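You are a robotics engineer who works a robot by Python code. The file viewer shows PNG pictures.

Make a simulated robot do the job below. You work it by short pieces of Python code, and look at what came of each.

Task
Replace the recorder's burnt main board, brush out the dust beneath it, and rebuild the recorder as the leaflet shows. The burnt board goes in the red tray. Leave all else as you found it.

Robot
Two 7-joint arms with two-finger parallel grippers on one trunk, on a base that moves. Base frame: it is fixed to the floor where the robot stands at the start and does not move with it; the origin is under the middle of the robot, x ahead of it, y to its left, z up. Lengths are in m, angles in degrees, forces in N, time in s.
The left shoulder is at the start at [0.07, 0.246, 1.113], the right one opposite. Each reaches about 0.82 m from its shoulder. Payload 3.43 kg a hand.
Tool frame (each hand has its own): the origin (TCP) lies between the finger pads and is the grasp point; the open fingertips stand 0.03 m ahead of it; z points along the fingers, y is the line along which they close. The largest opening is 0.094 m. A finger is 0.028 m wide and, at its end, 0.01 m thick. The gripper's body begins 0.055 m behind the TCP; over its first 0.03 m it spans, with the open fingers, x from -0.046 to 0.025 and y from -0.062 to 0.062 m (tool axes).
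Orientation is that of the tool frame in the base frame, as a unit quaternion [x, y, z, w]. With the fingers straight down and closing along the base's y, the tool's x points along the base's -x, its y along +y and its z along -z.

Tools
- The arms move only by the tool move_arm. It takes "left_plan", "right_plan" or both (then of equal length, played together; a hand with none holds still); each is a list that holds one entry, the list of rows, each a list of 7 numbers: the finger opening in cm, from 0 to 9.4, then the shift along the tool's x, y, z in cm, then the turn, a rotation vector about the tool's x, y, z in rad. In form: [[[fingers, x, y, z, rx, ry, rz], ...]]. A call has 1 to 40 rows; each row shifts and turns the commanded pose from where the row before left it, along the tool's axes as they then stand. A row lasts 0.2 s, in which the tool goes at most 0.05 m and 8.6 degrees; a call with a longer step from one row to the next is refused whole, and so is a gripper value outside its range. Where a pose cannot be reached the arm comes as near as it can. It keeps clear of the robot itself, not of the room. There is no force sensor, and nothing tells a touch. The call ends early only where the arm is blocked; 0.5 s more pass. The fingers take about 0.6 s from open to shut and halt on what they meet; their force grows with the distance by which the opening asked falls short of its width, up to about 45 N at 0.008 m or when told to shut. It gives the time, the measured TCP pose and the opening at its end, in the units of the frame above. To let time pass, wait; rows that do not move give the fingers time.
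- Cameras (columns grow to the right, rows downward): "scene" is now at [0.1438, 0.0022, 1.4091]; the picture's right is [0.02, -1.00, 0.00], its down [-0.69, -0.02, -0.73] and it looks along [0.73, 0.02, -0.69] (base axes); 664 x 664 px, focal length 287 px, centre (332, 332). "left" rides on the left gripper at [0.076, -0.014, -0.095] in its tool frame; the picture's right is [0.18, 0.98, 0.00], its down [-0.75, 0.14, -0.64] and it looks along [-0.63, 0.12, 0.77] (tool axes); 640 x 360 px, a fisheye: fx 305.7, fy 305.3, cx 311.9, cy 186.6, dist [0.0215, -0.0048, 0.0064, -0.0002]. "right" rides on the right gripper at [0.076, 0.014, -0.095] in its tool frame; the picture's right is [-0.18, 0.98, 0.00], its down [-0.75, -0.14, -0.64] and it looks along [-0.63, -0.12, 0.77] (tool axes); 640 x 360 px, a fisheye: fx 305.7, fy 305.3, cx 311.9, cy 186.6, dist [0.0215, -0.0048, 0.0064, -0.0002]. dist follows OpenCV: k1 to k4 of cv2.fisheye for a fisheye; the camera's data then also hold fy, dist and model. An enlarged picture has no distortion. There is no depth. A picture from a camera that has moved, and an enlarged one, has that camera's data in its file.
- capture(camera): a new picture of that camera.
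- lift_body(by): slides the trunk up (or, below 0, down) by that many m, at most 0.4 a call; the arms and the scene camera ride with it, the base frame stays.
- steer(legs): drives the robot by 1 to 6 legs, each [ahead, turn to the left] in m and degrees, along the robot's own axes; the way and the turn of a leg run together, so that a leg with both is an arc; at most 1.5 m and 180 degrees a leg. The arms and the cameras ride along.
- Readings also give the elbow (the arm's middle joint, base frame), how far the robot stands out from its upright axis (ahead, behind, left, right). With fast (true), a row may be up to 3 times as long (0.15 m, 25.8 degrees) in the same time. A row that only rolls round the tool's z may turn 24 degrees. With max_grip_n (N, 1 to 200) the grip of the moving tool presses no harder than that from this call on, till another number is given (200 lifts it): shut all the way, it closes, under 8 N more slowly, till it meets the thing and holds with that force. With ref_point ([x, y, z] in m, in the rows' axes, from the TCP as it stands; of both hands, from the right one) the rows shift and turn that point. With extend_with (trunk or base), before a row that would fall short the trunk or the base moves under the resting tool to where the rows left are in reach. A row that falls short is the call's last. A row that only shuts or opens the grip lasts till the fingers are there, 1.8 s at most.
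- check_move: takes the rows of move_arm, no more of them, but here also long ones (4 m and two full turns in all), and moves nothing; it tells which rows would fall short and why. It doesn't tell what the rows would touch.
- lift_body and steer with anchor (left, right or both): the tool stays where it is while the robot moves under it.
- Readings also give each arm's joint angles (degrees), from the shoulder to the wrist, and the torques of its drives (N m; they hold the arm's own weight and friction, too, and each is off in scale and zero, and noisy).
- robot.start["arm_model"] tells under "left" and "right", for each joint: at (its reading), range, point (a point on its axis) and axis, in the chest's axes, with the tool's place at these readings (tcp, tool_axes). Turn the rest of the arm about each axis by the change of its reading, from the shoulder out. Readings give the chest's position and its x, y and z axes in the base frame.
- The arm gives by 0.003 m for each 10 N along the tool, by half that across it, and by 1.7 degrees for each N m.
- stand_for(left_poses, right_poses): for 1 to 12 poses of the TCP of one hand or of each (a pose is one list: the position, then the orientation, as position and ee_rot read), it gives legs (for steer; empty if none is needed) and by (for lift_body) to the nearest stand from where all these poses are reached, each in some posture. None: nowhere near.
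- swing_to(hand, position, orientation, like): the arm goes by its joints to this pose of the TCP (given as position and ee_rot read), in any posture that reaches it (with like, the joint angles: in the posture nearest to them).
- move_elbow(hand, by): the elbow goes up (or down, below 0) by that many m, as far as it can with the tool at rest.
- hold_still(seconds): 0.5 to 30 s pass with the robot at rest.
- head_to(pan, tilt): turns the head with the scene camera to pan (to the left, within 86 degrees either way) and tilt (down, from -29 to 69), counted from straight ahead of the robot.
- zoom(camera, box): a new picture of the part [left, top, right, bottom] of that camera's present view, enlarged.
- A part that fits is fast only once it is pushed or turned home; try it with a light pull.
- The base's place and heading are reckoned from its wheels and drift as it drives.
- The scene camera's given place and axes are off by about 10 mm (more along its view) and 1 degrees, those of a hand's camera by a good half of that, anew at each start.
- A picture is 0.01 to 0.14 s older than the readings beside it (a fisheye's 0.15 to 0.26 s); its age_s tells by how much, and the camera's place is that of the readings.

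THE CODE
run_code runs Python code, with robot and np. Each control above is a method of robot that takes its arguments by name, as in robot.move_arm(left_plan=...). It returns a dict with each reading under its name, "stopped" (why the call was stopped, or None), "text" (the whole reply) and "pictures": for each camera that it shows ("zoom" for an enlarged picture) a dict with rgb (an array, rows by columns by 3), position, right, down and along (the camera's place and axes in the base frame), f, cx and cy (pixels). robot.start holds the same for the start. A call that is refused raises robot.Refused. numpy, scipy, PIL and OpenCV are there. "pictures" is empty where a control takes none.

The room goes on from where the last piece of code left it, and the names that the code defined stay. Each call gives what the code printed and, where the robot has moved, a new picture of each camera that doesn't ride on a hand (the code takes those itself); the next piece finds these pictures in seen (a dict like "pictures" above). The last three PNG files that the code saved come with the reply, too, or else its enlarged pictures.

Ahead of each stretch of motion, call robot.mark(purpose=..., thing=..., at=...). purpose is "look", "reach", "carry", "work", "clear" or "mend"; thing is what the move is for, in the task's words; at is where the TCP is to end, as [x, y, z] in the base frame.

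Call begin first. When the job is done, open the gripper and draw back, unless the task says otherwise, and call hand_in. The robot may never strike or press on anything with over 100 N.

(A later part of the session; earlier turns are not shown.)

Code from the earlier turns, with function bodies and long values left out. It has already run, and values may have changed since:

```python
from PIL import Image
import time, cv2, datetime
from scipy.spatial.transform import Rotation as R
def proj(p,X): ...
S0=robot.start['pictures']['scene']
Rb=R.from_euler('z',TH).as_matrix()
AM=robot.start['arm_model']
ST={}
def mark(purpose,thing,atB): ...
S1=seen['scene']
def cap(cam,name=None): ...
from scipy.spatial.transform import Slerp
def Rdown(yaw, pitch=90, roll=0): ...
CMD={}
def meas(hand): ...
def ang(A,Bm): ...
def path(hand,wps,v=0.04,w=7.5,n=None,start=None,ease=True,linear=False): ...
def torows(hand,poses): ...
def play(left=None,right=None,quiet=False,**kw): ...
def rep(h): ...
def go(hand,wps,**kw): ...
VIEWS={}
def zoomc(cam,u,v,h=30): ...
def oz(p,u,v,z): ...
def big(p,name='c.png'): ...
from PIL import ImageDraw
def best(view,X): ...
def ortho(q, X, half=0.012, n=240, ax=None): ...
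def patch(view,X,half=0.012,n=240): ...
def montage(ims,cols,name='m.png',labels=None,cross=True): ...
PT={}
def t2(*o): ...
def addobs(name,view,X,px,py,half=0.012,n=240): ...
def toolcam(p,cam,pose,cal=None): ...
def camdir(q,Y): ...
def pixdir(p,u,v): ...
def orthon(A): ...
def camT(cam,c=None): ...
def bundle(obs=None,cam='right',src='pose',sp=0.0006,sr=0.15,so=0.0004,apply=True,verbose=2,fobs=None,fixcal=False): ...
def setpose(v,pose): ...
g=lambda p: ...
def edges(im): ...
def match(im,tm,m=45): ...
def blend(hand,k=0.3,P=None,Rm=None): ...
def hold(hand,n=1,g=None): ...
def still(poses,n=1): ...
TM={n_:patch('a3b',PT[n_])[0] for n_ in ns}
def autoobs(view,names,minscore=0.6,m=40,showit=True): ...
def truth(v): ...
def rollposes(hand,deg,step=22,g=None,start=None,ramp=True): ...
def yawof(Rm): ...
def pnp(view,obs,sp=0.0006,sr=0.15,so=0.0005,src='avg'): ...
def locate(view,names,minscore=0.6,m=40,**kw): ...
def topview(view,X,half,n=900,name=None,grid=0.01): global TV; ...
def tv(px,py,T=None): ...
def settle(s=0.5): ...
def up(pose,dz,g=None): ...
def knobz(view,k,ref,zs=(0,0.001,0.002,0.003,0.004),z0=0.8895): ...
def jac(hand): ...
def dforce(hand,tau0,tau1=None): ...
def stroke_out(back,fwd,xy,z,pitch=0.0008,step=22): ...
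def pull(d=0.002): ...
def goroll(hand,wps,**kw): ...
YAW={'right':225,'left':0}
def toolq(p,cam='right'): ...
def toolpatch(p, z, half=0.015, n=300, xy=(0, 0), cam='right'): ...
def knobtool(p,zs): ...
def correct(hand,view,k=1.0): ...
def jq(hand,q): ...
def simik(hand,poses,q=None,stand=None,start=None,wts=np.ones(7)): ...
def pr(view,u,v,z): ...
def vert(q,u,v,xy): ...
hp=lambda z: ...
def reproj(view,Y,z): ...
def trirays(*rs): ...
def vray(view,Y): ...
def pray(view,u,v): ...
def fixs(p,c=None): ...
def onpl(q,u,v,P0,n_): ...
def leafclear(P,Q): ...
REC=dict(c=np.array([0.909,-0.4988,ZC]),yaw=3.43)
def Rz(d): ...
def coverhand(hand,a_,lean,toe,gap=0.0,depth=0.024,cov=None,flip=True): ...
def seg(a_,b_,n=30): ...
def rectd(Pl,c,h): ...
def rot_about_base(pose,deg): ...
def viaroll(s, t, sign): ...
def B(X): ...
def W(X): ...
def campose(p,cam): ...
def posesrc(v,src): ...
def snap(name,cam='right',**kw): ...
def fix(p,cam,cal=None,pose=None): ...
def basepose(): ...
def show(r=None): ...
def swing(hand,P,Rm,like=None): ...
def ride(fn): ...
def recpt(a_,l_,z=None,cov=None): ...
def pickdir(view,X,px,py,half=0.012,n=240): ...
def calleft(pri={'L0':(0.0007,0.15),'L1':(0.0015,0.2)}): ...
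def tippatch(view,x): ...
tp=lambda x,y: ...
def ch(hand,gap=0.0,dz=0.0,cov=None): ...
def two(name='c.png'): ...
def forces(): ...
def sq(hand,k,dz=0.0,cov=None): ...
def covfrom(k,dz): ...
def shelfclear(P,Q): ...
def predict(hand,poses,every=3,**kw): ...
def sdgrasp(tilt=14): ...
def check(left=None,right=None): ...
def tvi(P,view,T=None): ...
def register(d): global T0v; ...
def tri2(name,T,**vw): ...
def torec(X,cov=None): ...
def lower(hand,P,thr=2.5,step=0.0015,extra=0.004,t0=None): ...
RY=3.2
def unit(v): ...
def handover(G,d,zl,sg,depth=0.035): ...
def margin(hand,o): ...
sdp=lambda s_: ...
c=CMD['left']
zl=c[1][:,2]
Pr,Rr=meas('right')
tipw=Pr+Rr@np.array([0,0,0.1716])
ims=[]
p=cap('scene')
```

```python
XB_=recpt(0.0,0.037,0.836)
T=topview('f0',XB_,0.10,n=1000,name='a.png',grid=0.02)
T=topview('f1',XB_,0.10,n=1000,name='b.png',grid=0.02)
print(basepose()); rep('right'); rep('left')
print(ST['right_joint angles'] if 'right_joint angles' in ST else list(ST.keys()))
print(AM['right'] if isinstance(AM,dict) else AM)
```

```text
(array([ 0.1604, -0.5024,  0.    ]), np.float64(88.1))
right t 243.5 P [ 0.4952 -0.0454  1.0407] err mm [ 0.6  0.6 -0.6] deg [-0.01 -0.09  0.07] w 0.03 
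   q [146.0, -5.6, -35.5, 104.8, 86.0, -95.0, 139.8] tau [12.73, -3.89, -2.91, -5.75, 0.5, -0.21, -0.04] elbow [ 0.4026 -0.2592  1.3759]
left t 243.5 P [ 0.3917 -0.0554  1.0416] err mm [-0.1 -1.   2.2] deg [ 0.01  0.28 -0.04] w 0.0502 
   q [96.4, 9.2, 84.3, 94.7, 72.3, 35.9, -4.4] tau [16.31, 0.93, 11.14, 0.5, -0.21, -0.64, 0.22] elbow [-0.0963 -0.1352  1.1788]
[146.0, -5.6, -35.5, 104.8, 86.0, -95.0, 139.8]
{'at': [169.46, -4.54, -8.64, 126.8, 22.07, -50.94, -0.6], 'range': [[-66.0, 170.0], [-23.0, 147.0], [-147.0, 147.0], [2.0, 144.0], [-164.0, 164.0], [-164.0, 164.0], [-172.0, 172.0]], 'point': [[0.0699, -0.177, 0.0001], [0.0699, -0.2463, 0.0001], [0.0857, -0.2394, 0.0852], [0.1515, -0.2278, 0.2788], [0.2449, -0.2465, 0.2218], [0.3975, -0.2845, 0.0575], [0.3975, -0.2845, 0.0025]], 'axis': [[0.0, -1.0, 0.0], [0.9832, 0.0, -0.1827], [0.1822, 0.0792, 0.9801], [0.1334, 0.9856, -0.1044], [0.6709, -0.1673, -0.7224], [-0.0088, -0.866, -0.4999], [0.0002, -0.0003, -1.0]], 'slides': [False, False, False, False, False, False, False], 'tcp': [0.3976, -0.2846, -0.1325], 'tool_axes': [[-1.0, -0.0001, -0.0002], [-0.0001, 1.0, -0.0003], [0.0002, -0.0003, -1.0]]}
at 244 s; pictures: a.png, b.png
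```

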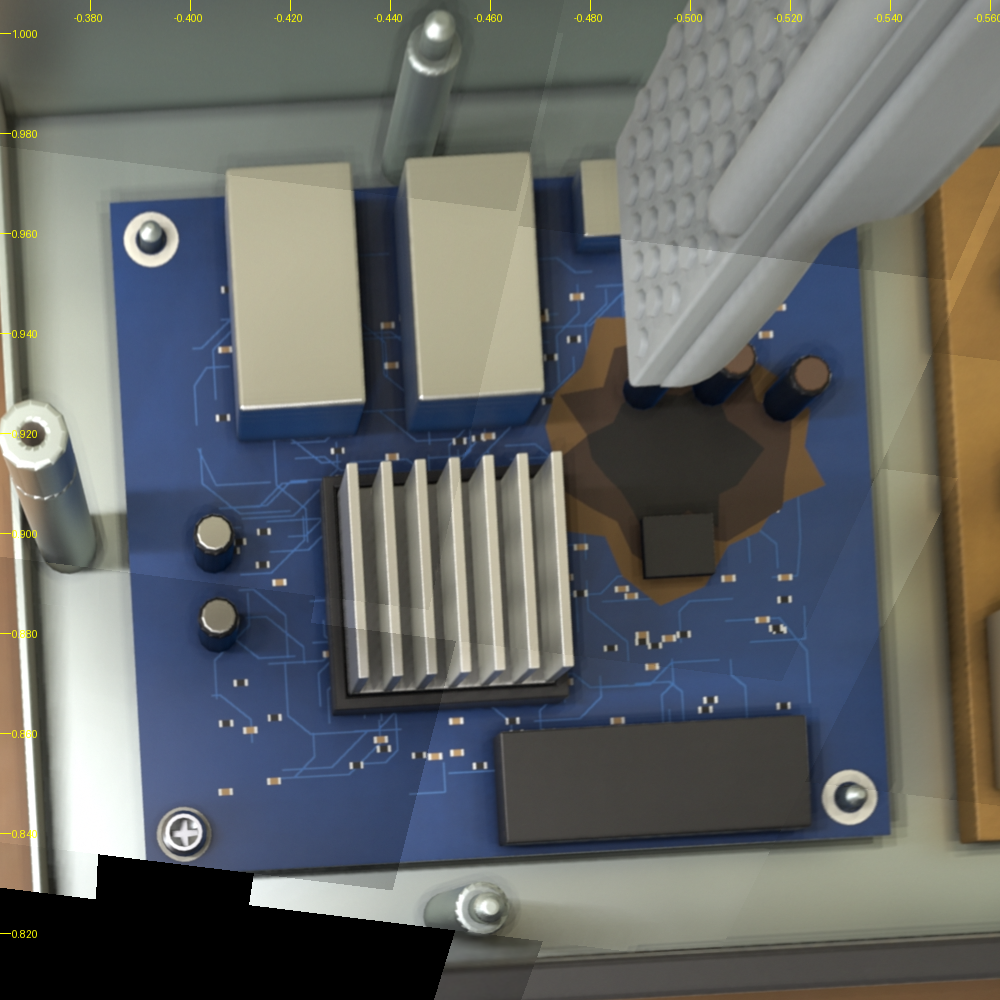

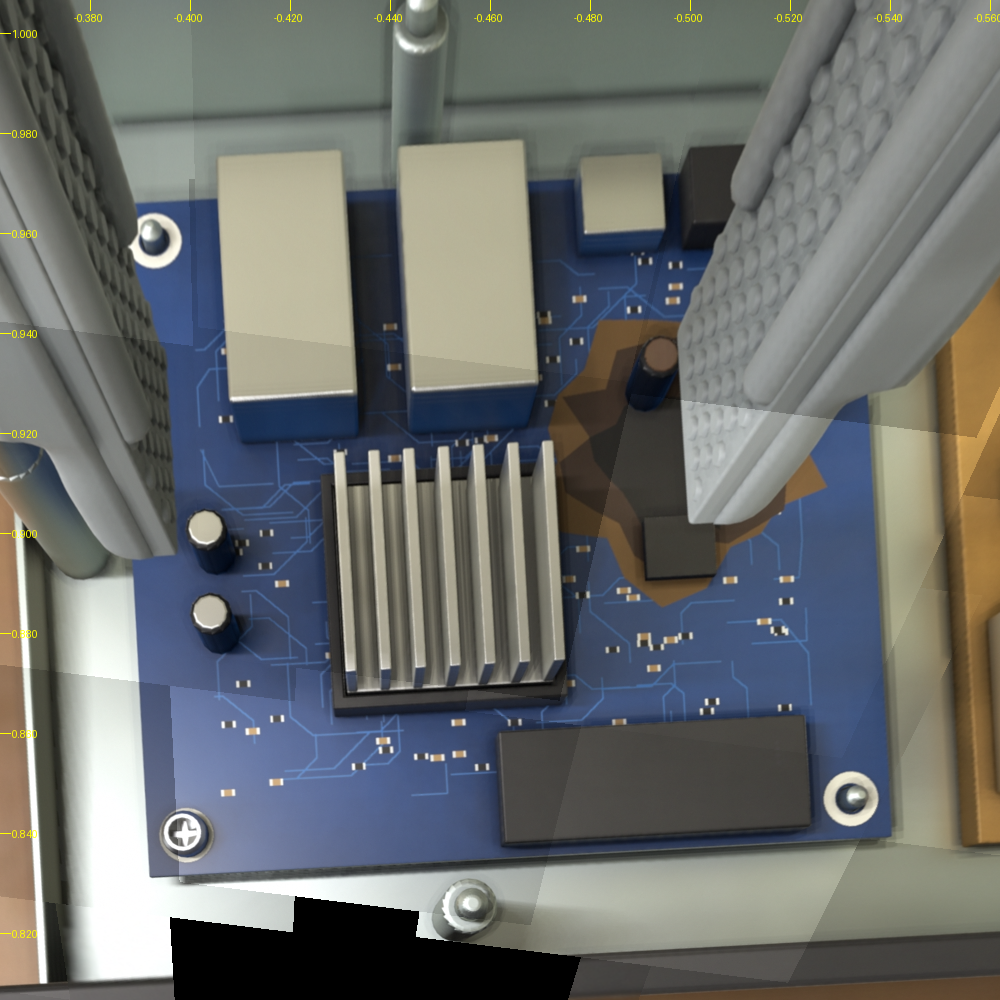

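```python
TIP=0.1718
sF=PT['scrF'].copy(); sB=recpt(0.057,-0.031,0.837)
print(sF,sB)
def simroll(S,y0,total,q=None):
    P=np.array([S[0],S[1],0.837+TIP+0.02])
    pp=path('right',[(np.array([0.62,-0.16,1.09]),None,None),(P,Rdown(y0),None)])
    return pp
Pa=np.array([sF[0],sF[1],0.837+TIP+0.025])
Rm_=Slerp([0,1],R.from_matrix([CMD['right'][1],Rdown(-87)]))(0.55).as_matrix()
pp=path('right',[(np.array([0.64,-0.16,1.085]),Rm_,None),(Pa,Rdown(-87),None)],v=0.045)
print(len(pp))
o=predict('right',pp,2)
pp2=rollposes('right',-360,start=pp[-1])
o=predict('right',pp+pp2,3)
```

```text
[ 0.84   -0.3991  0.8371] [ 0.9678 -0.5263  0.837 ]
13
0 [147.  -6. -38. 106.  84. -96. 140.] elbow [ 0.402 -0.266  1.38 ] wrist [ 0.618 -0.076  1.206] leaf 0.278 shelf 0.275 err 0.0
2 [150.  -8. -49. 108.  77. -97. 136.] elbow [ 0.399 -0.279  1.389] wrist [ 0.658 -0.121  1.246] leaf 0.278 shelf 0.218 err 0.0
4 [149.  -8. -60. 109.  70. -95. 128.] elbow [ 0.4  -0.28  1.39] wrist [ 0.693 -0.17   1.267] leaf 0.271 shelf 0.178 err 0.0
6 [148.  -3. -69. 109.  65. -91. 118.] elbow [ 0.428 -0.279  1.389] wrist [ 0.737 -0.226  1.268] leaf 0.239 shelf 0.145 err 0.0
8 [147.   4. -77. 108.  61. -86. 107.] elbow [ 0.465 -0.282  1.385] wrist [ 0.777 -0.285  1.262] leaf 0.216 shelf 0.128 err 0.0
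10 [147.  14. -84. 105.  58. -78.  95.] elbow [ 0.511 -0.292  1.376] wrist [ 0.815 -0.349  1.245] leaf 0.201 shelf 0.118 err 0.0
12 [147.  22. -89. 102.  58. -72.  86.] elbow [ 0.549 -0.307  1.365] wrist [ 0.84  -0.399  1.224] leaf 0.194 shelf 0.128 err 0.0
0 [147.  -6. -38. 106.  84. -96. 140.] elbow [ 0.402 -0.266  1.38 ] wrist [ 0.618 -0.076  1.206] leaf 0.278 shelf 0.275 err 0.0
3 [150.  -8. -54. 108.  74. -97. 133.] elbow [ 0.399 -0.281  1.39 ] wrist [ 0.677 -0.145  1.26 ] leaf 0.278 shelf 0.195 err 0.0
6 [148.  -3. -69. 109.  65. -91. 118.] elbow [ 0.428 -0.279  1.389] wrist [ 0.737 -0.226  1.268] leaf 0.239 shelf 0.145 err 0.0
9 [147.   9. -81. 107.  60. -82. 101.] elbow [ 0.487 -0.286  1.381] wrist [ 0.797 -0.316  1.255] leaf 0.208 shelf 0.12 err 0.0
12 [147.  22. -89. 102.  58. -72.  86.] elbow [ 0.549 -0.307  1.365] wrist [ 0.84  -0.399  1.224] leaf 0.194 shelf 0.128 err 0.0
15 [156.  22. -86. 102.  45. -67.  39.] elbow [ 0.55  -0.342  1.383] wrist [ 0.84  -0.399  1.224] leaf 0.197 shelf 0.127 err 0.0
18 [170.  24. -83. 102.  26. -63. -13.] elbow [ 0.553 -0.4    1.398] wrist [ 0.84  -0.399  1.224] leaf 0.199 shelf 0.127 err 0.0001
21 [170.  24. -83. 102.  26. -63. -77.] elbow [ 0.553 -0.4    1.398] wrist [ 0.84  -0.399  1.224] leaf 0.199 shelf 0.127 err 0.0001
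24 [ 170.   24.  -83.  102.   26.  -63. -140.] elbow [ 0.553 -0.4    1.398] wrist [ 0.84  -0.399  1.224] leaf 0.199 shelf 0.127 err 0.0001
27 [ 170.   24.  -80.  104.    3.  -61. -172.] elbow [ 0.555 -0.398  1.396] wrist [ 0.833 -0.381  1.209] leaf 0.186 shelf 0.138 err 0.05
30 [ 170.   20.  -76.  114.  -35.  -57. -172.] elbow [ 0.535 -0.394  1.406] wrist [ 0.791 -0.362  1.191] leaf 0.148 shelf 0.17 err 0.05
at 244 s; pictures: none, as the robot has not moved
```

```python
for nm in ['S0','S1','s1','s2','s3','z1','z2','l1','l2','c1','c2','y1','y2','y3']:
    o=globals().get(nm)
    try:
        if isinstance(o,dict) and 'rgb' in o: print(nm,o['rgb'].shape,np.round(B(o['position']),3),np.round(Rb.T@np.array(o['along']),2))
        elif isinstance(o,dict): print(nm,list(o.keys())[:6])
    except Exception as e: print(nm,e)
o=S0['scene'] if 'scene' in S0 else S0
Image.fromarray(o['rgb']).resize((1100,1100)).save('a.png')
o=S1['scene'] if 'scene' in S1 else S1
Image.fromarray(o['rgb']).resize((1100,1100)).save('b.png')
pp=path('right',[(np.array([0.64,-0.16,1.085]),Slerp([0,1],R.from_matrix([CMD['right'][1],Rdown(-177)]))(0.5).as_matrix(),None),(Pa,Rdown(-177),None)],v=0.045)
print(len(pp))
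pp2=rollposes('right',-360,start=pp[-1])
o=predict('right',pp+pp2,2)
```

```text
S0 (664, 664, 3) [ 0.137 -0.041  1.409] [ 0.7  -0.2  -0.69]
S1 (664, 664, 3) [ 0.209 -0.377  1.398] [ 0.57  0.3  -0.77]
s1 (664, 664, 3) [ 0.137 -0.041  1.409] [ 0.7  -0.2  -0.69]
s2 (664, 664, 3) [ 0.137 -0.041  1.409] [ 0.7  -0.2  -0.69]
s3 (664, 664, 3) [ 0.137 -0.041  1.409] [ 0.7  -0.2  -0.69]
z1 (664, 664, 3) [ 0.137 -0.041  1.409] [ 0.7  -0.2  -0.69]
z2 (664, 664, 3) [ 0.137 -0.041  1.409] [ 0.7  -0.2  -0.69]
l1 (664, 664, 3) [ 0.209 -0.377  1.398] [ 0.57  0.3  -0.77]
l2 (664, 664, 3) [ 0.209 -0.377  1.398] [ 0.57  0.3  -0.77]
c1 (360, 640, 3) [ 0.539 -0.326  1.076] [ 0.37  0.52 -0.77]
c2 (360, 640, 3) [ 0.001 -0.151  1.172] [-0.3   0.57 -0.77]
y1 (640, 640, 3) [ 0.72  -0.262  1.097] [ 0.64 -0.06 -0.77]
y2 (640, 640, 3) [ 0.72  -0.262  1.097] [ 0.64 -0.06 -0.77]
y3 (640, 640, 3) [ 0.72  -0.262  1.097] [ 0.64 -0.06 -0.77]
16
0 [147.  -6. -37. 106.  86. -95. 142.] elbow [ 0.402 -0.265  1.379] wrist [ 0.612 -0.072  1.201] leaf 0.278 shelf 0.282 err 0.0
2 [150.  -8. -43. 109.  84. -95. 151.] elbow [ 0.396 -0.279  1.389] wrist [ 0.634 -0.105  1.228] leaf 0.278 shelf 0.248 err 0.0
4 [151.  -9. -51. 111.  81. -94. 159.] elbow [ 0.392 -0.287  1.394] wrist [ 0.658 -0.142  1.248] leaf 0.278 shelf 0.217 err 0.0001
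6 [151.  -9. -59. 113.  78. -93. 165.] elbow [ 0.394 -0.287  1.394] wrist [ 0.683 -0.181  1.261] leaf 0.259 shelf 0.19 err 0.0
8 [149.  -7. -67. 114.  75. -91. 169.] elbow [ 0.406 -0.281  1.391] wrist [ 0.712 -0.221  1.265] leaf 0.236 shelf 0.165 err 0.0
10 [146.  -2. -75. 113.  72. -88. 170.] elbow [ 0.432 -0.273  1.384] wrist [ 0.745 -0.269  1.262] leaf 0.213 shelf 0.145 err 0.0
12 [142.   6. -83. 110.  70. -84. 171.] elbow [ 0.476 -0.267  1.371] wrist [ 0.784 -0.324  1.25 ] leaf 0.197 shelf 0.132 err 0.0
14 [139.  18. -90. 104.  69. -79. 172.] elbow [ 0.534 -0.273  1.349] wrist [ 0.828 -0.384  1.23 ] leaf 0.19 shelf 0.127 err 0.0
16 [139.  22. -91. 102.  68. -77. 162.] elbow [ 0.55  -0.28   1.344] wrist [ 0.84  -0.399  1.224] leaf 0.189 shelf 0.13 err 0.0
18 [144.  22. -90. 102.  61. -74. 122.] elbow [ 0.55  -0.297  1.358] wrist [ 0.84  -0.399  1.224] leaf 0.192 shelf 0.129 err 0.0
20 [151.  22. -88. 102.  53. -70.  83.] elbow [ 0.549 -0.32   1.372] wrist [ 0.84  -0.399  1.224] leaf 0.195 shelf 0.128 err 0.0
22 [159.  23. -86. 102.  42. -66.  46.] elbow [ 0.55  -0.352  1.386] wrist [ 0.84  -0.399  1.224] leaf 0.197 shelf 0.127 err 0.0
24 [168.  23. -84. 102.  29. -63.  11.] elbow [ 0.552 -0.39   1.396] wrist [ 0.84  -0.399  1.224] leaf 0.199 shelf 0.127 err 0.0
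26 [170.  24. -83. 102.  26. -63. -29.] elbow [ 0.553 -0.4    1.398] wrist [ 0.84  -0.399  1.224] leaf 0.199 shelf 0.127 err 0.0001
28 [170.  24. -83. 102.  26. -63. -72.] elbow [ 0.553 -0.4    1.398] wrist [ 0.84  -0.399  1.224] leaf 0.199 shelf 0.127 err 0.0001
30 [ 170.   24.  -83.  102.   26.  -63. -114.] elbow [ 0.553 -0.4    1.398] wrist [ 0.84  -0.399  1.224] leaf 0.199 shelf 0.127 err 0.0001
32 [ 170.   24.  -83.  102.   26.  -63. -156.] elbow [ 0.553 -0.4    1.398] wrist [ 0.84  -0.399  1.224] leaf 0.199 shelf 0.127 err 0.0001
33 [ 170.   24.  -83.  102.   26.  -63. -167.] elbow [ 0.553 -0.4    1.398] wrist [ 0.84  -0.399  1.224] leaf 0.199 shelf 0.127 err 0.0001
at 244 s; pictures: a.png, b.png
```

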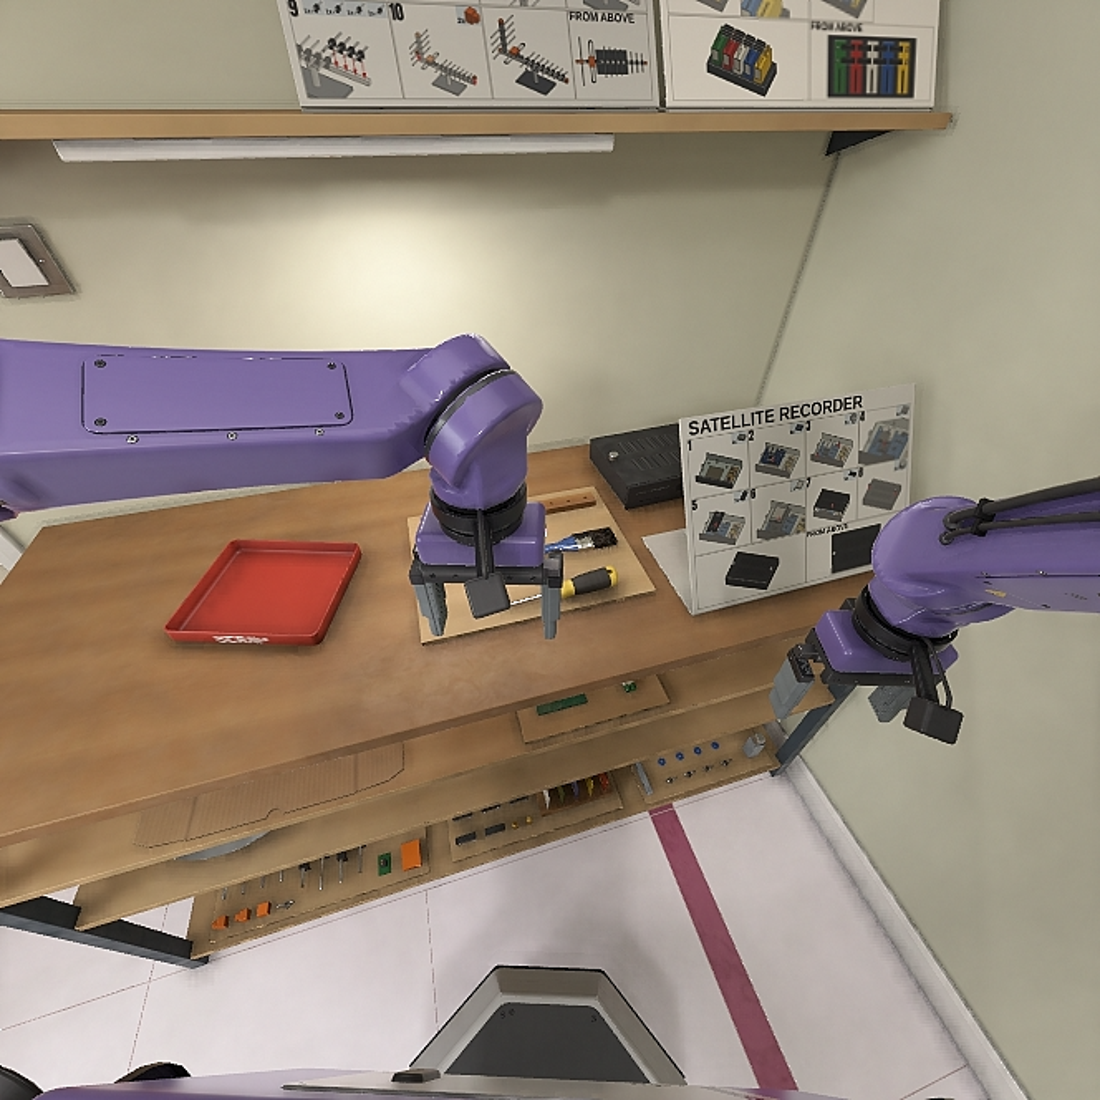

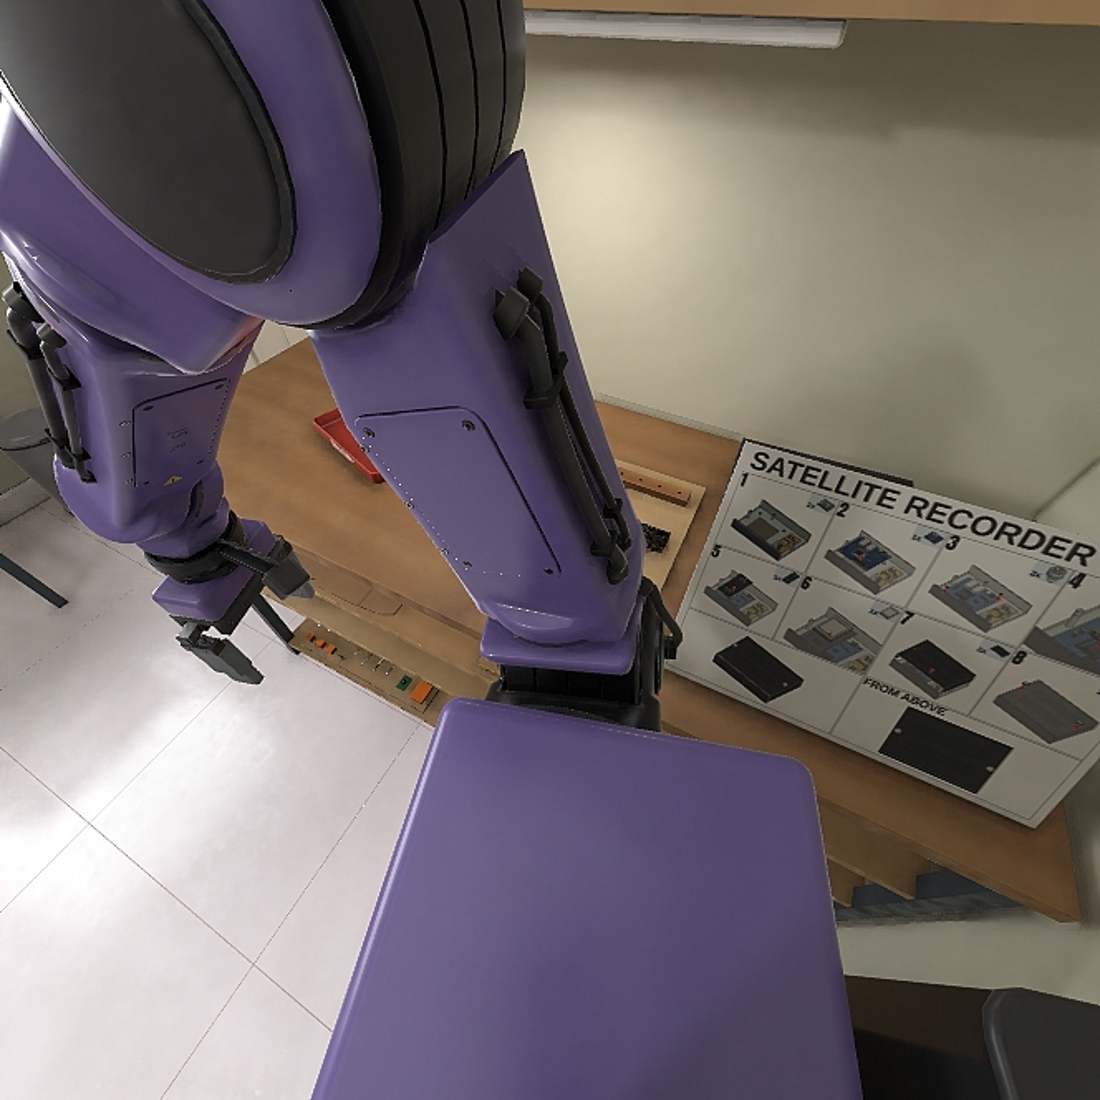

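```python
Pa=np.array([sF[0],sF[1],0.837+TIP+0.012])
Rm1=Slerp([0,1],R.from_matrix([CMD['right'][1],Rdown(-87)]))([0.55,1.0]).as_matrix()
pp=path('right',[(np.array([0.63,-0.15,1.085]),Rm1[0],None),(np.array([0.82,-0.365,1.062]),Rdown(-87),None),(Pa,Rdown(-87),None)],v=0.04)
for P,Rm,g in pp: print(np.round(P,3),np.round(P+Rm[:,2]*TIP,3))
check(right=pp)
```

```text
[ 0.51  -0.056  1.048] [ 0.414 -0.039  0.907]
[ 0.539 -0.077  1.061] [ 0.454 -0.061  0.913]
[ 0.568 -0.098  1.073] [ 0.494 -0.085  0.918]
[ 0.596 -0.121  1.081] [ 0.534 -0.109  0.921]
[ 0.624 -0.144  1.085] [ 0.573 -0.134  0.921]
[ 0.651 -0.169  1.085] [ 0.607 -0.161  0.919]
[ 0.678 -0.197  1.084] [ 0.641 -0.189  0.916]
[ 0.706 -0.225  1.082] [ 0.675 -0.219  0.914]
[ 0.733 -0.255  1.08 ] [ 0.708 -0.25   0.91 ]
[ 0.758 -0.284  1.077] [ 0.74  -0.28   0.906]
[ 0.782 -0.313  1.073] [ 0.77  -0.31   0.901]
[ 0.803 -0.341  1.068] [ 0.797 -0.339  0.896]
[ 0.821 -0.366  1.062] [ 0.821 -0.366  0.89 ]
[ 0.834 -0.388  1.037] [ 0.834 -0.388  0.866]
[ 0.84  -0.399  1.021] [ 0.84  -0.399  0.849]
every row is in reach
at 244 s; pictures: scene
```

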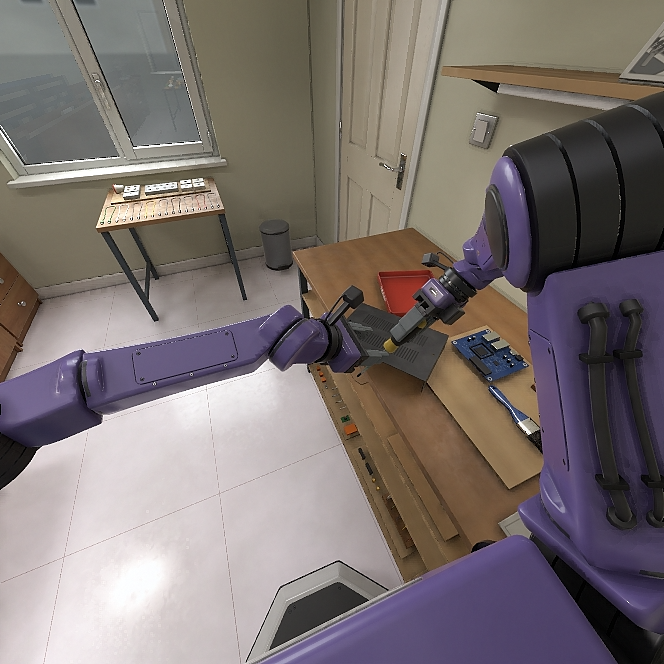

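```python
pp=path('right',[(np.array([0.63,-0.15,1.085]),Rm1[0],None),(np.array([0.833,-0.388,1.068]),Rdown(-87),None),(Pa,Rdown(-87),None)],v=0.04)
mark('reach','front-left board screw',Pa)
play(right=pp); YAW['right']=-87
settle()
tipw=lambda: CMD['right'][0]+CMD['right'][1][:,2]*TIP
snap('g0','right',at=[sF,sB,PT['ob_bl'],PT['ob_fr']],h=25)
big(VIEWS['g0']['full'],'c.png')
ims=[patch('g0',X,0.015,400) for X in [sF,sB,PT['ob_bl'],PT['ob_fr']]]
montage(ims,2)
```

```text
right t 247.1 P [ 0.8398 -0.3994  1.02  ] err mm [-0.2 -0.3 -0.8] deg [ 0.09 -0.07 -0.02] w 0.03 
   q [148.3, 23.2, -87.5, 102.5, 55.6, -69.0, 85.7] tau [4.21, -12.62, -4.43, -5.56, 0.13, 0.09, -0.04] elbow [ 0.5537 -0.3109  1.3655]
Traceback (most recent call last):
  File "code103", line 10, in <module>
    montage(ims,2)
    ~~~~~~~^^^^^^^
  File "code21", line 31, in montage
    h,w=ims[0].shape[:2];rows=-(-len(ims)//cols);M=Image.new('RGB',(cols*w,rows*h));d=ImageDraw.Draw(M)
        ^^^^^^^^^^^^
AttributeError: 'tuple' object has no attribute 'shape'
at 248 s; pictures: scene, c.png
```

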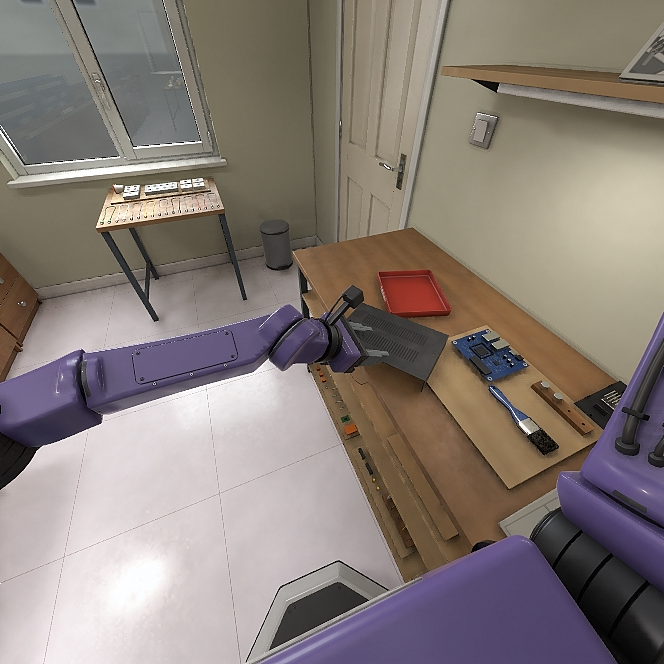

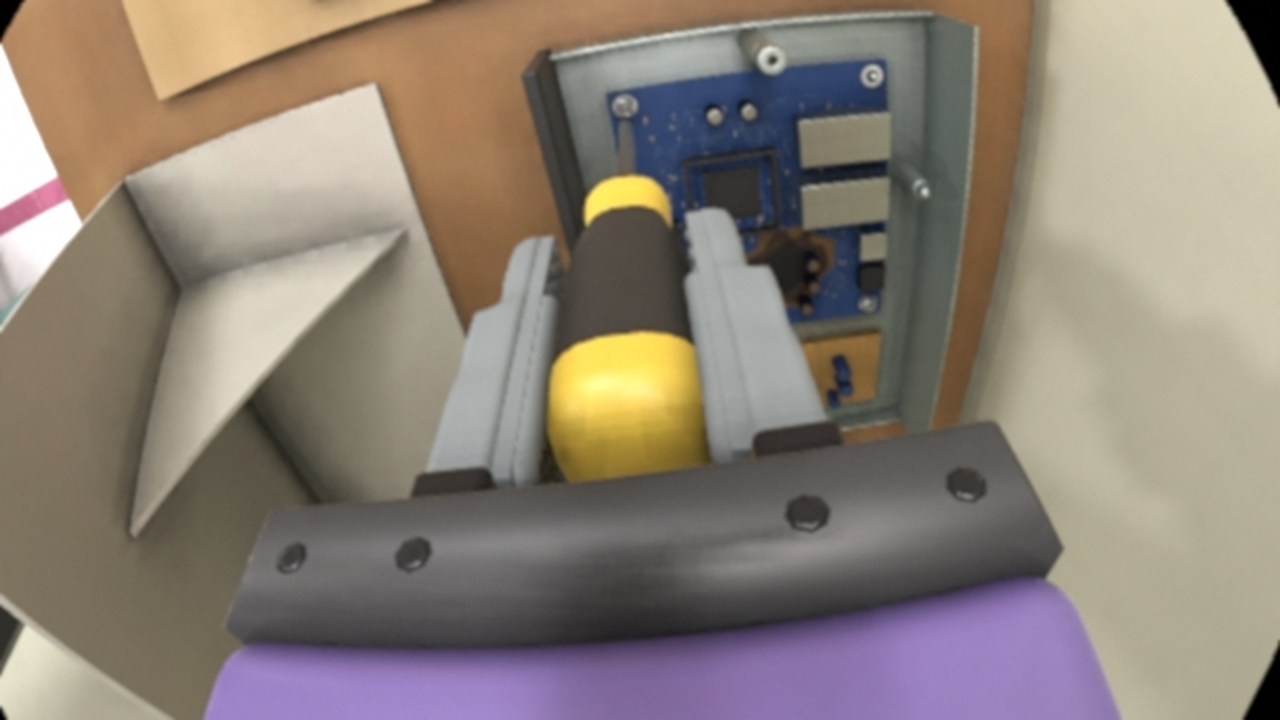

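```python
def pm(view,Xs,half=0.015,n=400,cols=2,name='m.png'):
    ims=[patch(view,X,half,n)[0] for X in Xs]
    montage(ims,cols,name)
pm('g0',[sF,sB,PT['ob_bl'],PT['postL']],0.012,480)
print(VIEWS['g0'].keys(), len(VIEWS['g0']['tiles']))
```

```text
dict_keys(['full', 'tiles', 'cam', 'pose', 'base', 'cmd', 'w', 'campose']) 4
at 248 s; pictures: m.png
```

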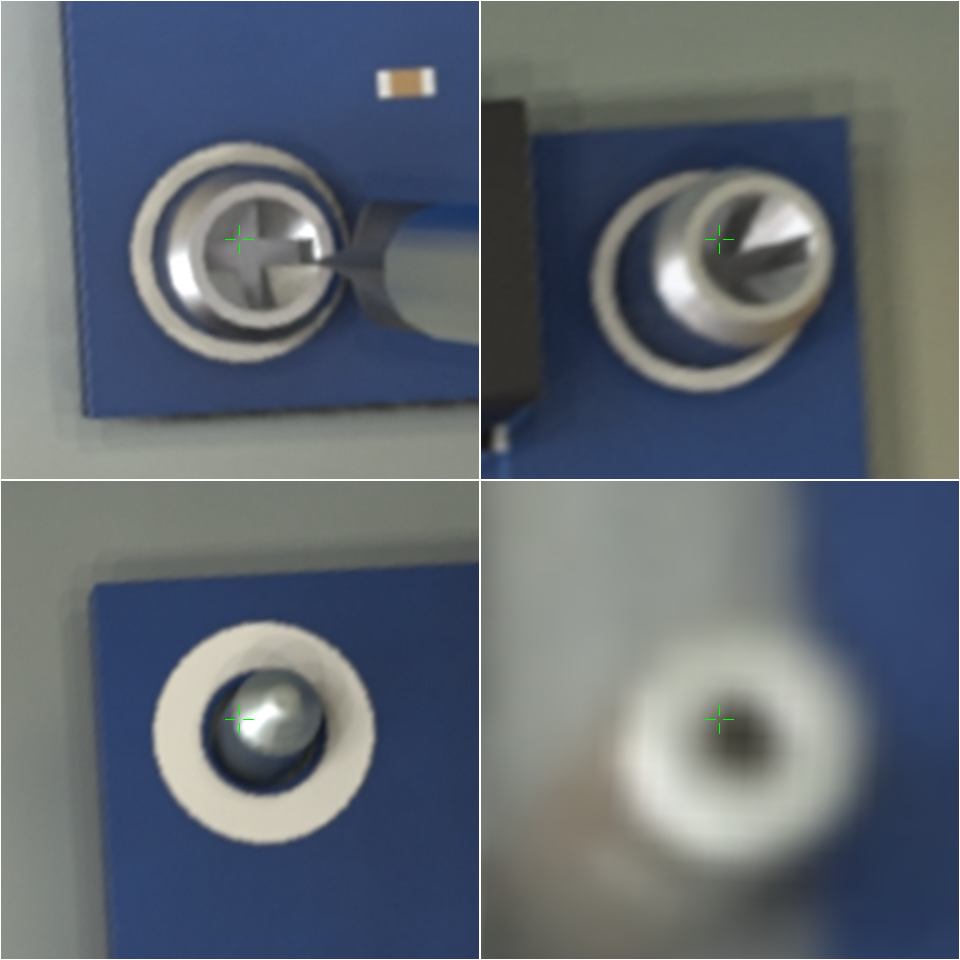

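```python
V=VIEWS['g0']
print(V['pose'],V['cmd'],V['campose'] if 'campose' in V else None)
t=V['tiles'][0]
print([k for k in t.keys()])
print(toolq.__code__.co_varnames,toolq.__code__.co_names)
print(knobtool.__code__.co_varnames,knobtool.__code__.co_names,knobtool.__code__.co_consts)
ims=[toolpatch(t,z,0.008,400) for z in [0.1718,0.160,0.183,0.186]]
ims=[i[0] if isinstance(i,tuple) else i for i in ims]
montage(ims,2)
```

```text
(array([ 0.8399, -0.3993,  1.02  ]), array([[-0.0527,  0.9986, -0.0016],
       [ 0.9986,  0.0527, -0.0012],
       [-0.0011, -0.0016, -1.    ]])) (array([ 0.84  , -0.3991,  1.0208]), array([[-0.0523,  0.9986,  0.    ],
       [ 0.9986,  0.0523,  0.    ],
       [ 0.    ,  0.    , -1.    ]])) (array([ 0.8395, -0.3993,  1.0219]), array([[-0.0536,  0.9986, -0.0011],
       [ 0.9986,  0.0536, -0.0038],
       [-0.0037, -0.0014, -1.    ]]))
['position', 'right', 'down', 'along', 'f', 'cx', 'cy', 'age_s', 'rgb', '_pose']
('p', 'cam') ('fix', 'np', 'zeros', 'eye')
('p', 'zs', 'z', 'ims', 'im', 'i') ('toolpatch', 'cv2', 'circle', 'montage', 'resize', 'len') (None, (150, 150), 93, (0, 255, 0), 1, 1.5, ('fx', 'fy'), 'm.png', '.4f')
at 248 s; pictures: m.png
```

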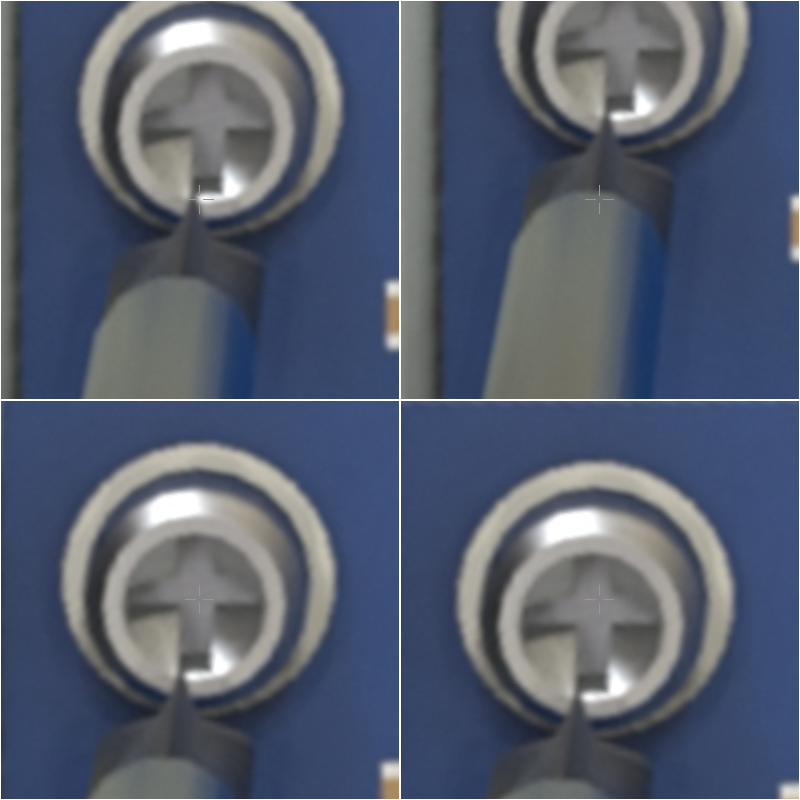

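```python
mark('work','front-left board screw',[sF[0],sF[1],1.006])
TAUF=list(ST['right_joint torques'])
P=CMD['right'][0].copy(); P[2]=1.0075
lower('right',P,thr=5,step=0.0015,extra=0.006)
settle()
def tipview(name,zs=(0.1718,0.168),half=0.008,n=400):
    X=CMD['right'][0]+CMD['right'][1][:,2]*TIP
    snap(name,'right',at=[X],h=20)
    t=VIEWS[name]['tiles'][0]
    ims=[toolpatch(t,z,half,n) for z in zs]
    return [i[0] if isinstance(i,tuple) else i for i in ims]
montage(tipview('g1'),2)
rep('right'); print(dforce('right',TAUF))
```

```text
z cmd 1.0075 read 1.007 F [-0.4 -1.5 -1.4]
z cmd 1.006 read 1.007 F [ 0.1 -1.4 -4.2]
z cmd 1.0045 read 1.0067 F [-0.7 -2.2 -7.1]
right t 250.6 P [ 0.8397 -0.3981  1.0067] err mm [-0.3  1.   2.2] deg [-0.25  0.45  0.04] w 0.03 
   q [148.2, 24.6, -86.5, 103.0, 55.8, -66.5, 84.1] tau [3.24, -9.46, -3.61, -3.5, -0.35, 0.02, 0.0] elbow [ 0.5582 -0.3135  1.359 ]
[-0.6438 -2.0151 -7.2642]
at 251 s; pictures: scene, m.png
```

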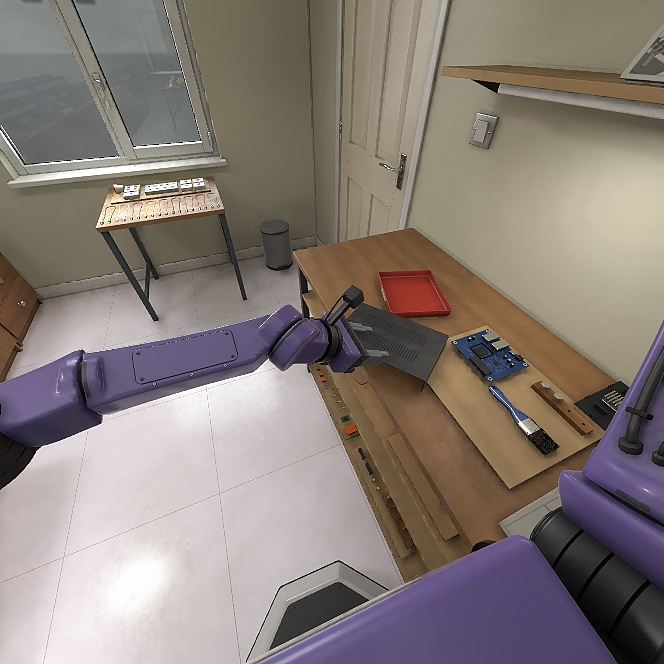

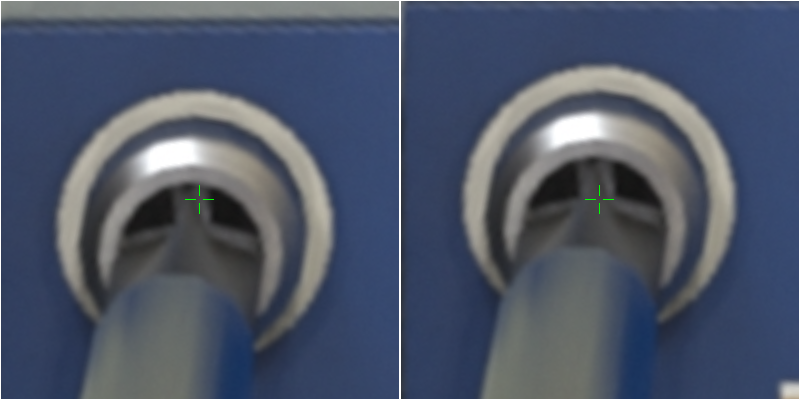

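```python
TO=np.array([-0.00115,-0.0003,TIP])
def sdpose(S,yaw,z):
    Rm=Rdown(yaw); P=np.array([S[0],S[1],0.0])-Rm@TO; P[2]=z
    return (P,Rm,0.0)
def sdturn(S,y0,y1,z0,z1=None,step=22,ramp=True):
    if z1 is None: z1=z0
    a_=abs(y1-y0)
    n=max(1,int(np.ceil(a_/step+(1 if ramp and a_>step*1.5 else 0))))
    wt=np.ones(n)
    if ramp and n>=3: wt[0]=wt[-1]=0.5
    t=np.cumsum(wt)/wt.sum()
    return [sdpose(S,y0+(y1-y0)*s,z0+(z1-z0)*s) for s in t]
SF=np.array([0.8398,-0.3993])
pp=[sdpose(SF,-87,1.0035)]+sdturn(SF,-87,3,1.0035,step=15)
def tryplay(pp,**kw):
    try:
        play(right=pp,**kw)
    except robot.Refused as e:
        print('REFUSED',e)
tryplay(pp); 
if np.allclose(CMD['right'][1],Rdown(3),atol=1e-3): YAW['right']=3
settle(); rep('right')
montage(tipview('g2'),2); big(VIEWS['g2']['full'],'c.png')
```

```text
right t 252.7 P [ 0.8364 -0.3987  1.0052] err mm [-2.2  0.4  1.7] deg [-0.18 -0.27  0.22] w 0.03 
   q [154.5, 24.8, -85.2, 103.2, 46.7, -62.9, -1.6] tau [3.12, -9.42, -2.71, -2.96, -0.15, 0.01, -0.04] elbow [ 0.5609 -0.3333  1.3749]
right t 253.2 P [ 0.8364 -0.3987  1.0052] err mm [-2.2  0.4  1.7] deg [-0.21 -0.15  0.22] w 0.03 
   q [154.5, 24.8, -85.2, 103.2, 46.7, -62.9, -1.6] tau [2.82, -9.14, -2.32, -3.08, -0.2, -0.06, -0.04] elbow [ 0.5609 -0.3333  1.3749]
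at 253 s; pictures: scene, m.png, c.png
```

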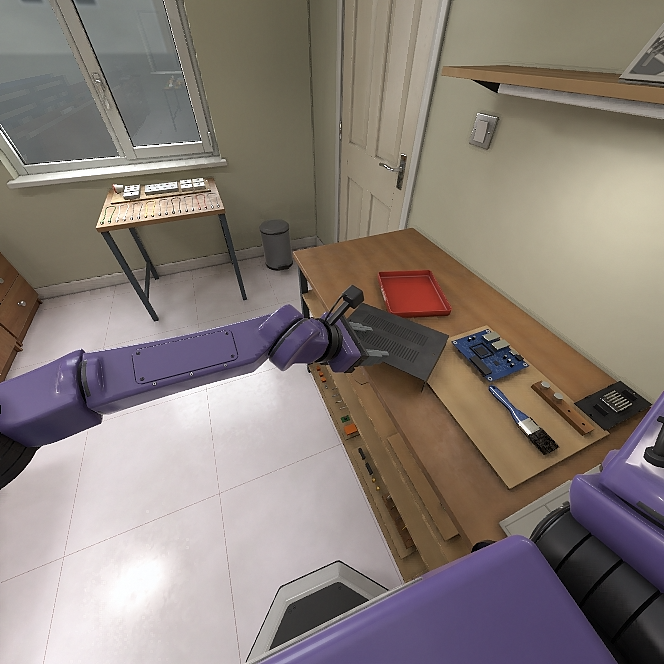

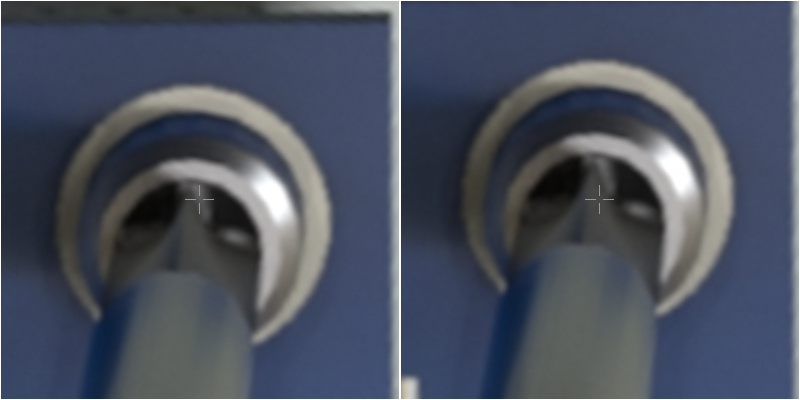

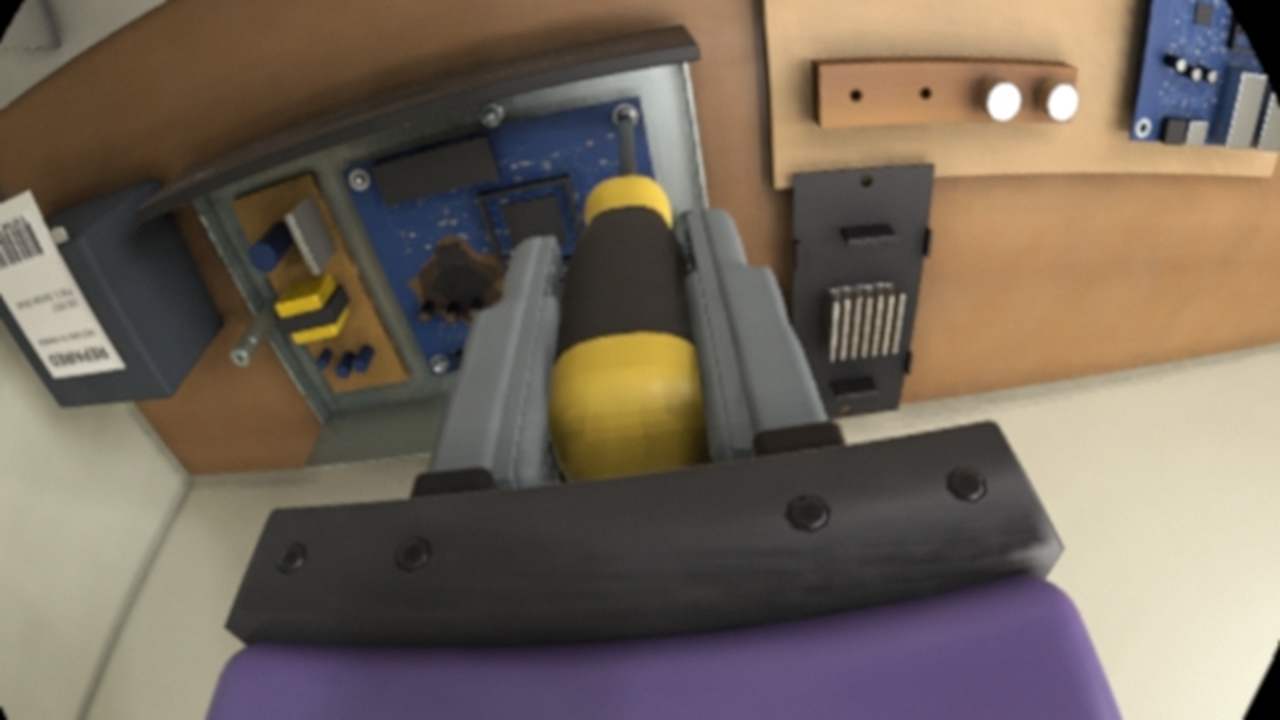

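```python
pp=sdturn(SF,3,158,1.0035,1.0038)
pp+= [sdpose(SF,158,1.0100),sdpose(SF,158,1.0165)]+sdturn(SF,158,-112,1.0175,step=23.5)
check(right=pp)
tryplay(pp); YAW['right']=-112
settle(); 
montage(tipview('g3',zs=(0.1718,0.180)),2)
```

```text
every row is in reach
right t 258.5 P [ 0.8409 -0.3994  1.0168] err mm [ 0.4 -1.  -0.7] deg [ 0.25  0.07 -0.13] w 0.03 
   q [129.9, 23.6, -91.4, 102.2, 79.4, -82.0, 103.7] tau [6.48, -9.95, -7.11, -4.54, -0.01, -0.01, -0.01] elbow [ 0.5576 -0.2537  1.3111]
at 259 s; pictures: scene, m.png
```

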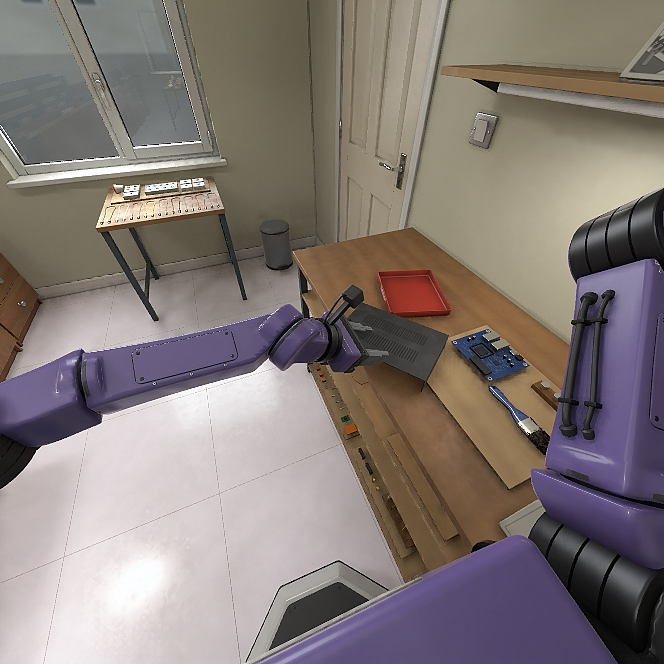

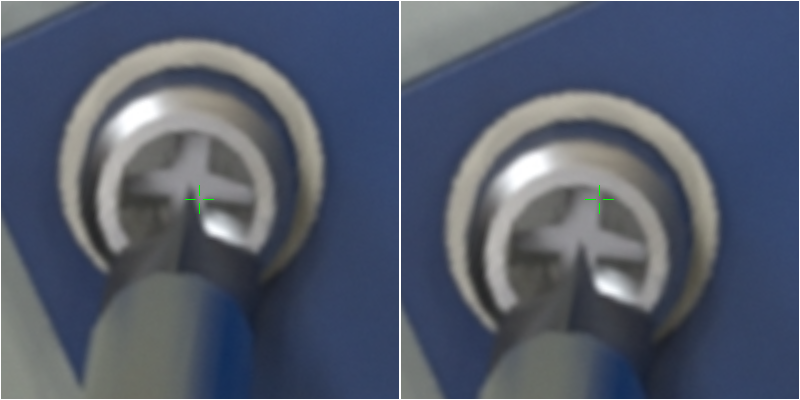

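```python
SF=np.array([0.8394,-0.3997]); TO=np.array([-0.0009,-0.00035,TIP])
def out_stroke(S,zs,ya=-120,yb=157,rewind=True,press=0.003):
    """zs: TCP height at which the tip just seats"""
    pp=[sdpose(S,ya,zs+0.004),sdpose(S,ya,zs-0.0005),sdpose(S,ya,zs-press)]
    pp+=sdturn(S,ya,yb,zs-press,zs-press+0.0005,step=22)
    pp+=[sdpose(S,yb,zs+0.003),sdpose(S,yb,zs+0.009)]
    if rewind: pp+=sdturn(S,yb,ya,zs+0.0105,step=23.5)
    return pp
ims=[]
for k in range(3):
    pp=out_stroke(SF,1.0075+0.0005*k)
    play(right=pp,quiet=True); YAW['right']=-120
    settle()
    ims+=tipview('g4%d'%k,zs=(0.180,))
    print(np.round(meas('right')[0],4))
montage(ims,3)
```

```text
[ 0.8405 -0.3998  1.0163]
[ 0.8406 -0.3999  1.0163]
[ 0.8401 -0.3993  1.017 ]
at 281 s; pictures: scene, m.png
```

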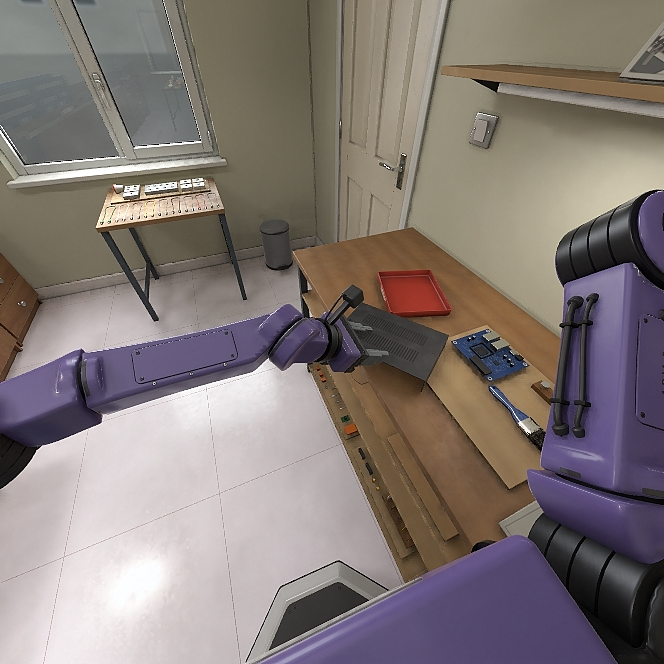

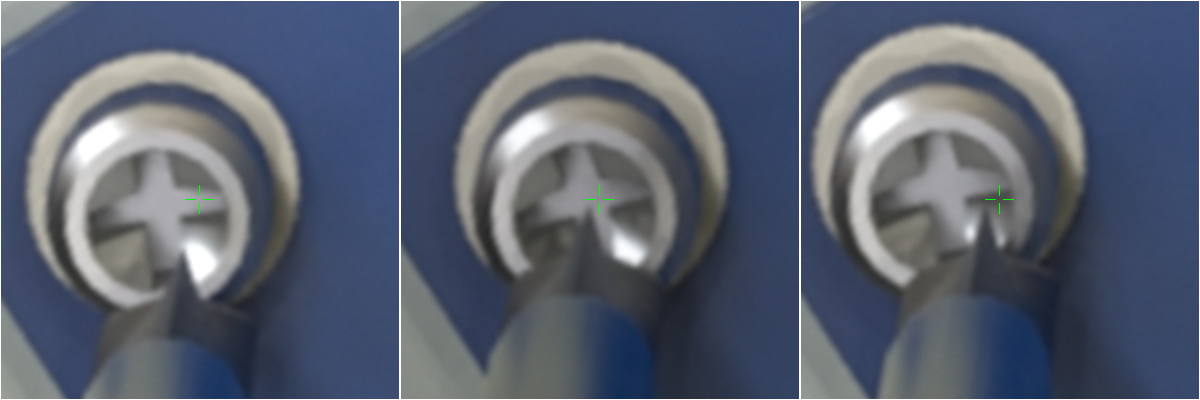

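```python
print(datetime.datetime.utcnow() if hasattr(datetime,'datetime') else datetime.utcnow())
TO=np.array([0.0004,0.0001,TIP]); SF=np.array([0.8385,-0.3995])
# present commanded tip place and the measured offset of the screw from the tip
c=CMD['right']; tipc=c[0]+c[1]@TO; off=c[1]@np.array([0.0003,-0.0023,0]); print(tipc,tipc+off)
SF=(tipc+0.7*off)[:2]; print(SF)
pp=out_stroke(SF,1.0090,ya=-112,yb=158,rewind=False)
play(right=pp,quiet=True); YAW['right']=158
settle()
montage(tipview('g5',zs=(0.1718,0.180)),2)
rep('right')
```

```text
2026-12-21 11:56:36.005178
[ 0.8404 -0.3988  0.8472] [ 0.8386 -0.3974  0.8472]
[ 0.8392 -0.3978]
right t 285.9 P [ 0.8388 -0.3987  1.0163] err mm [ 0.  -1.1 -1.7] deg [-0.01 -0.23 -0.03] w 0.0294 
   q [149.7, 23.6, -86.7, 102.8, 53.6, -67.3, -159.0] tau [3.74, -12.39, -4.34, -5.59, 0.04, 0.1, -0.04] elbow [ 0.5551 -0.3173  1.3676]
at 286 s; pictures: scene, m.png
```

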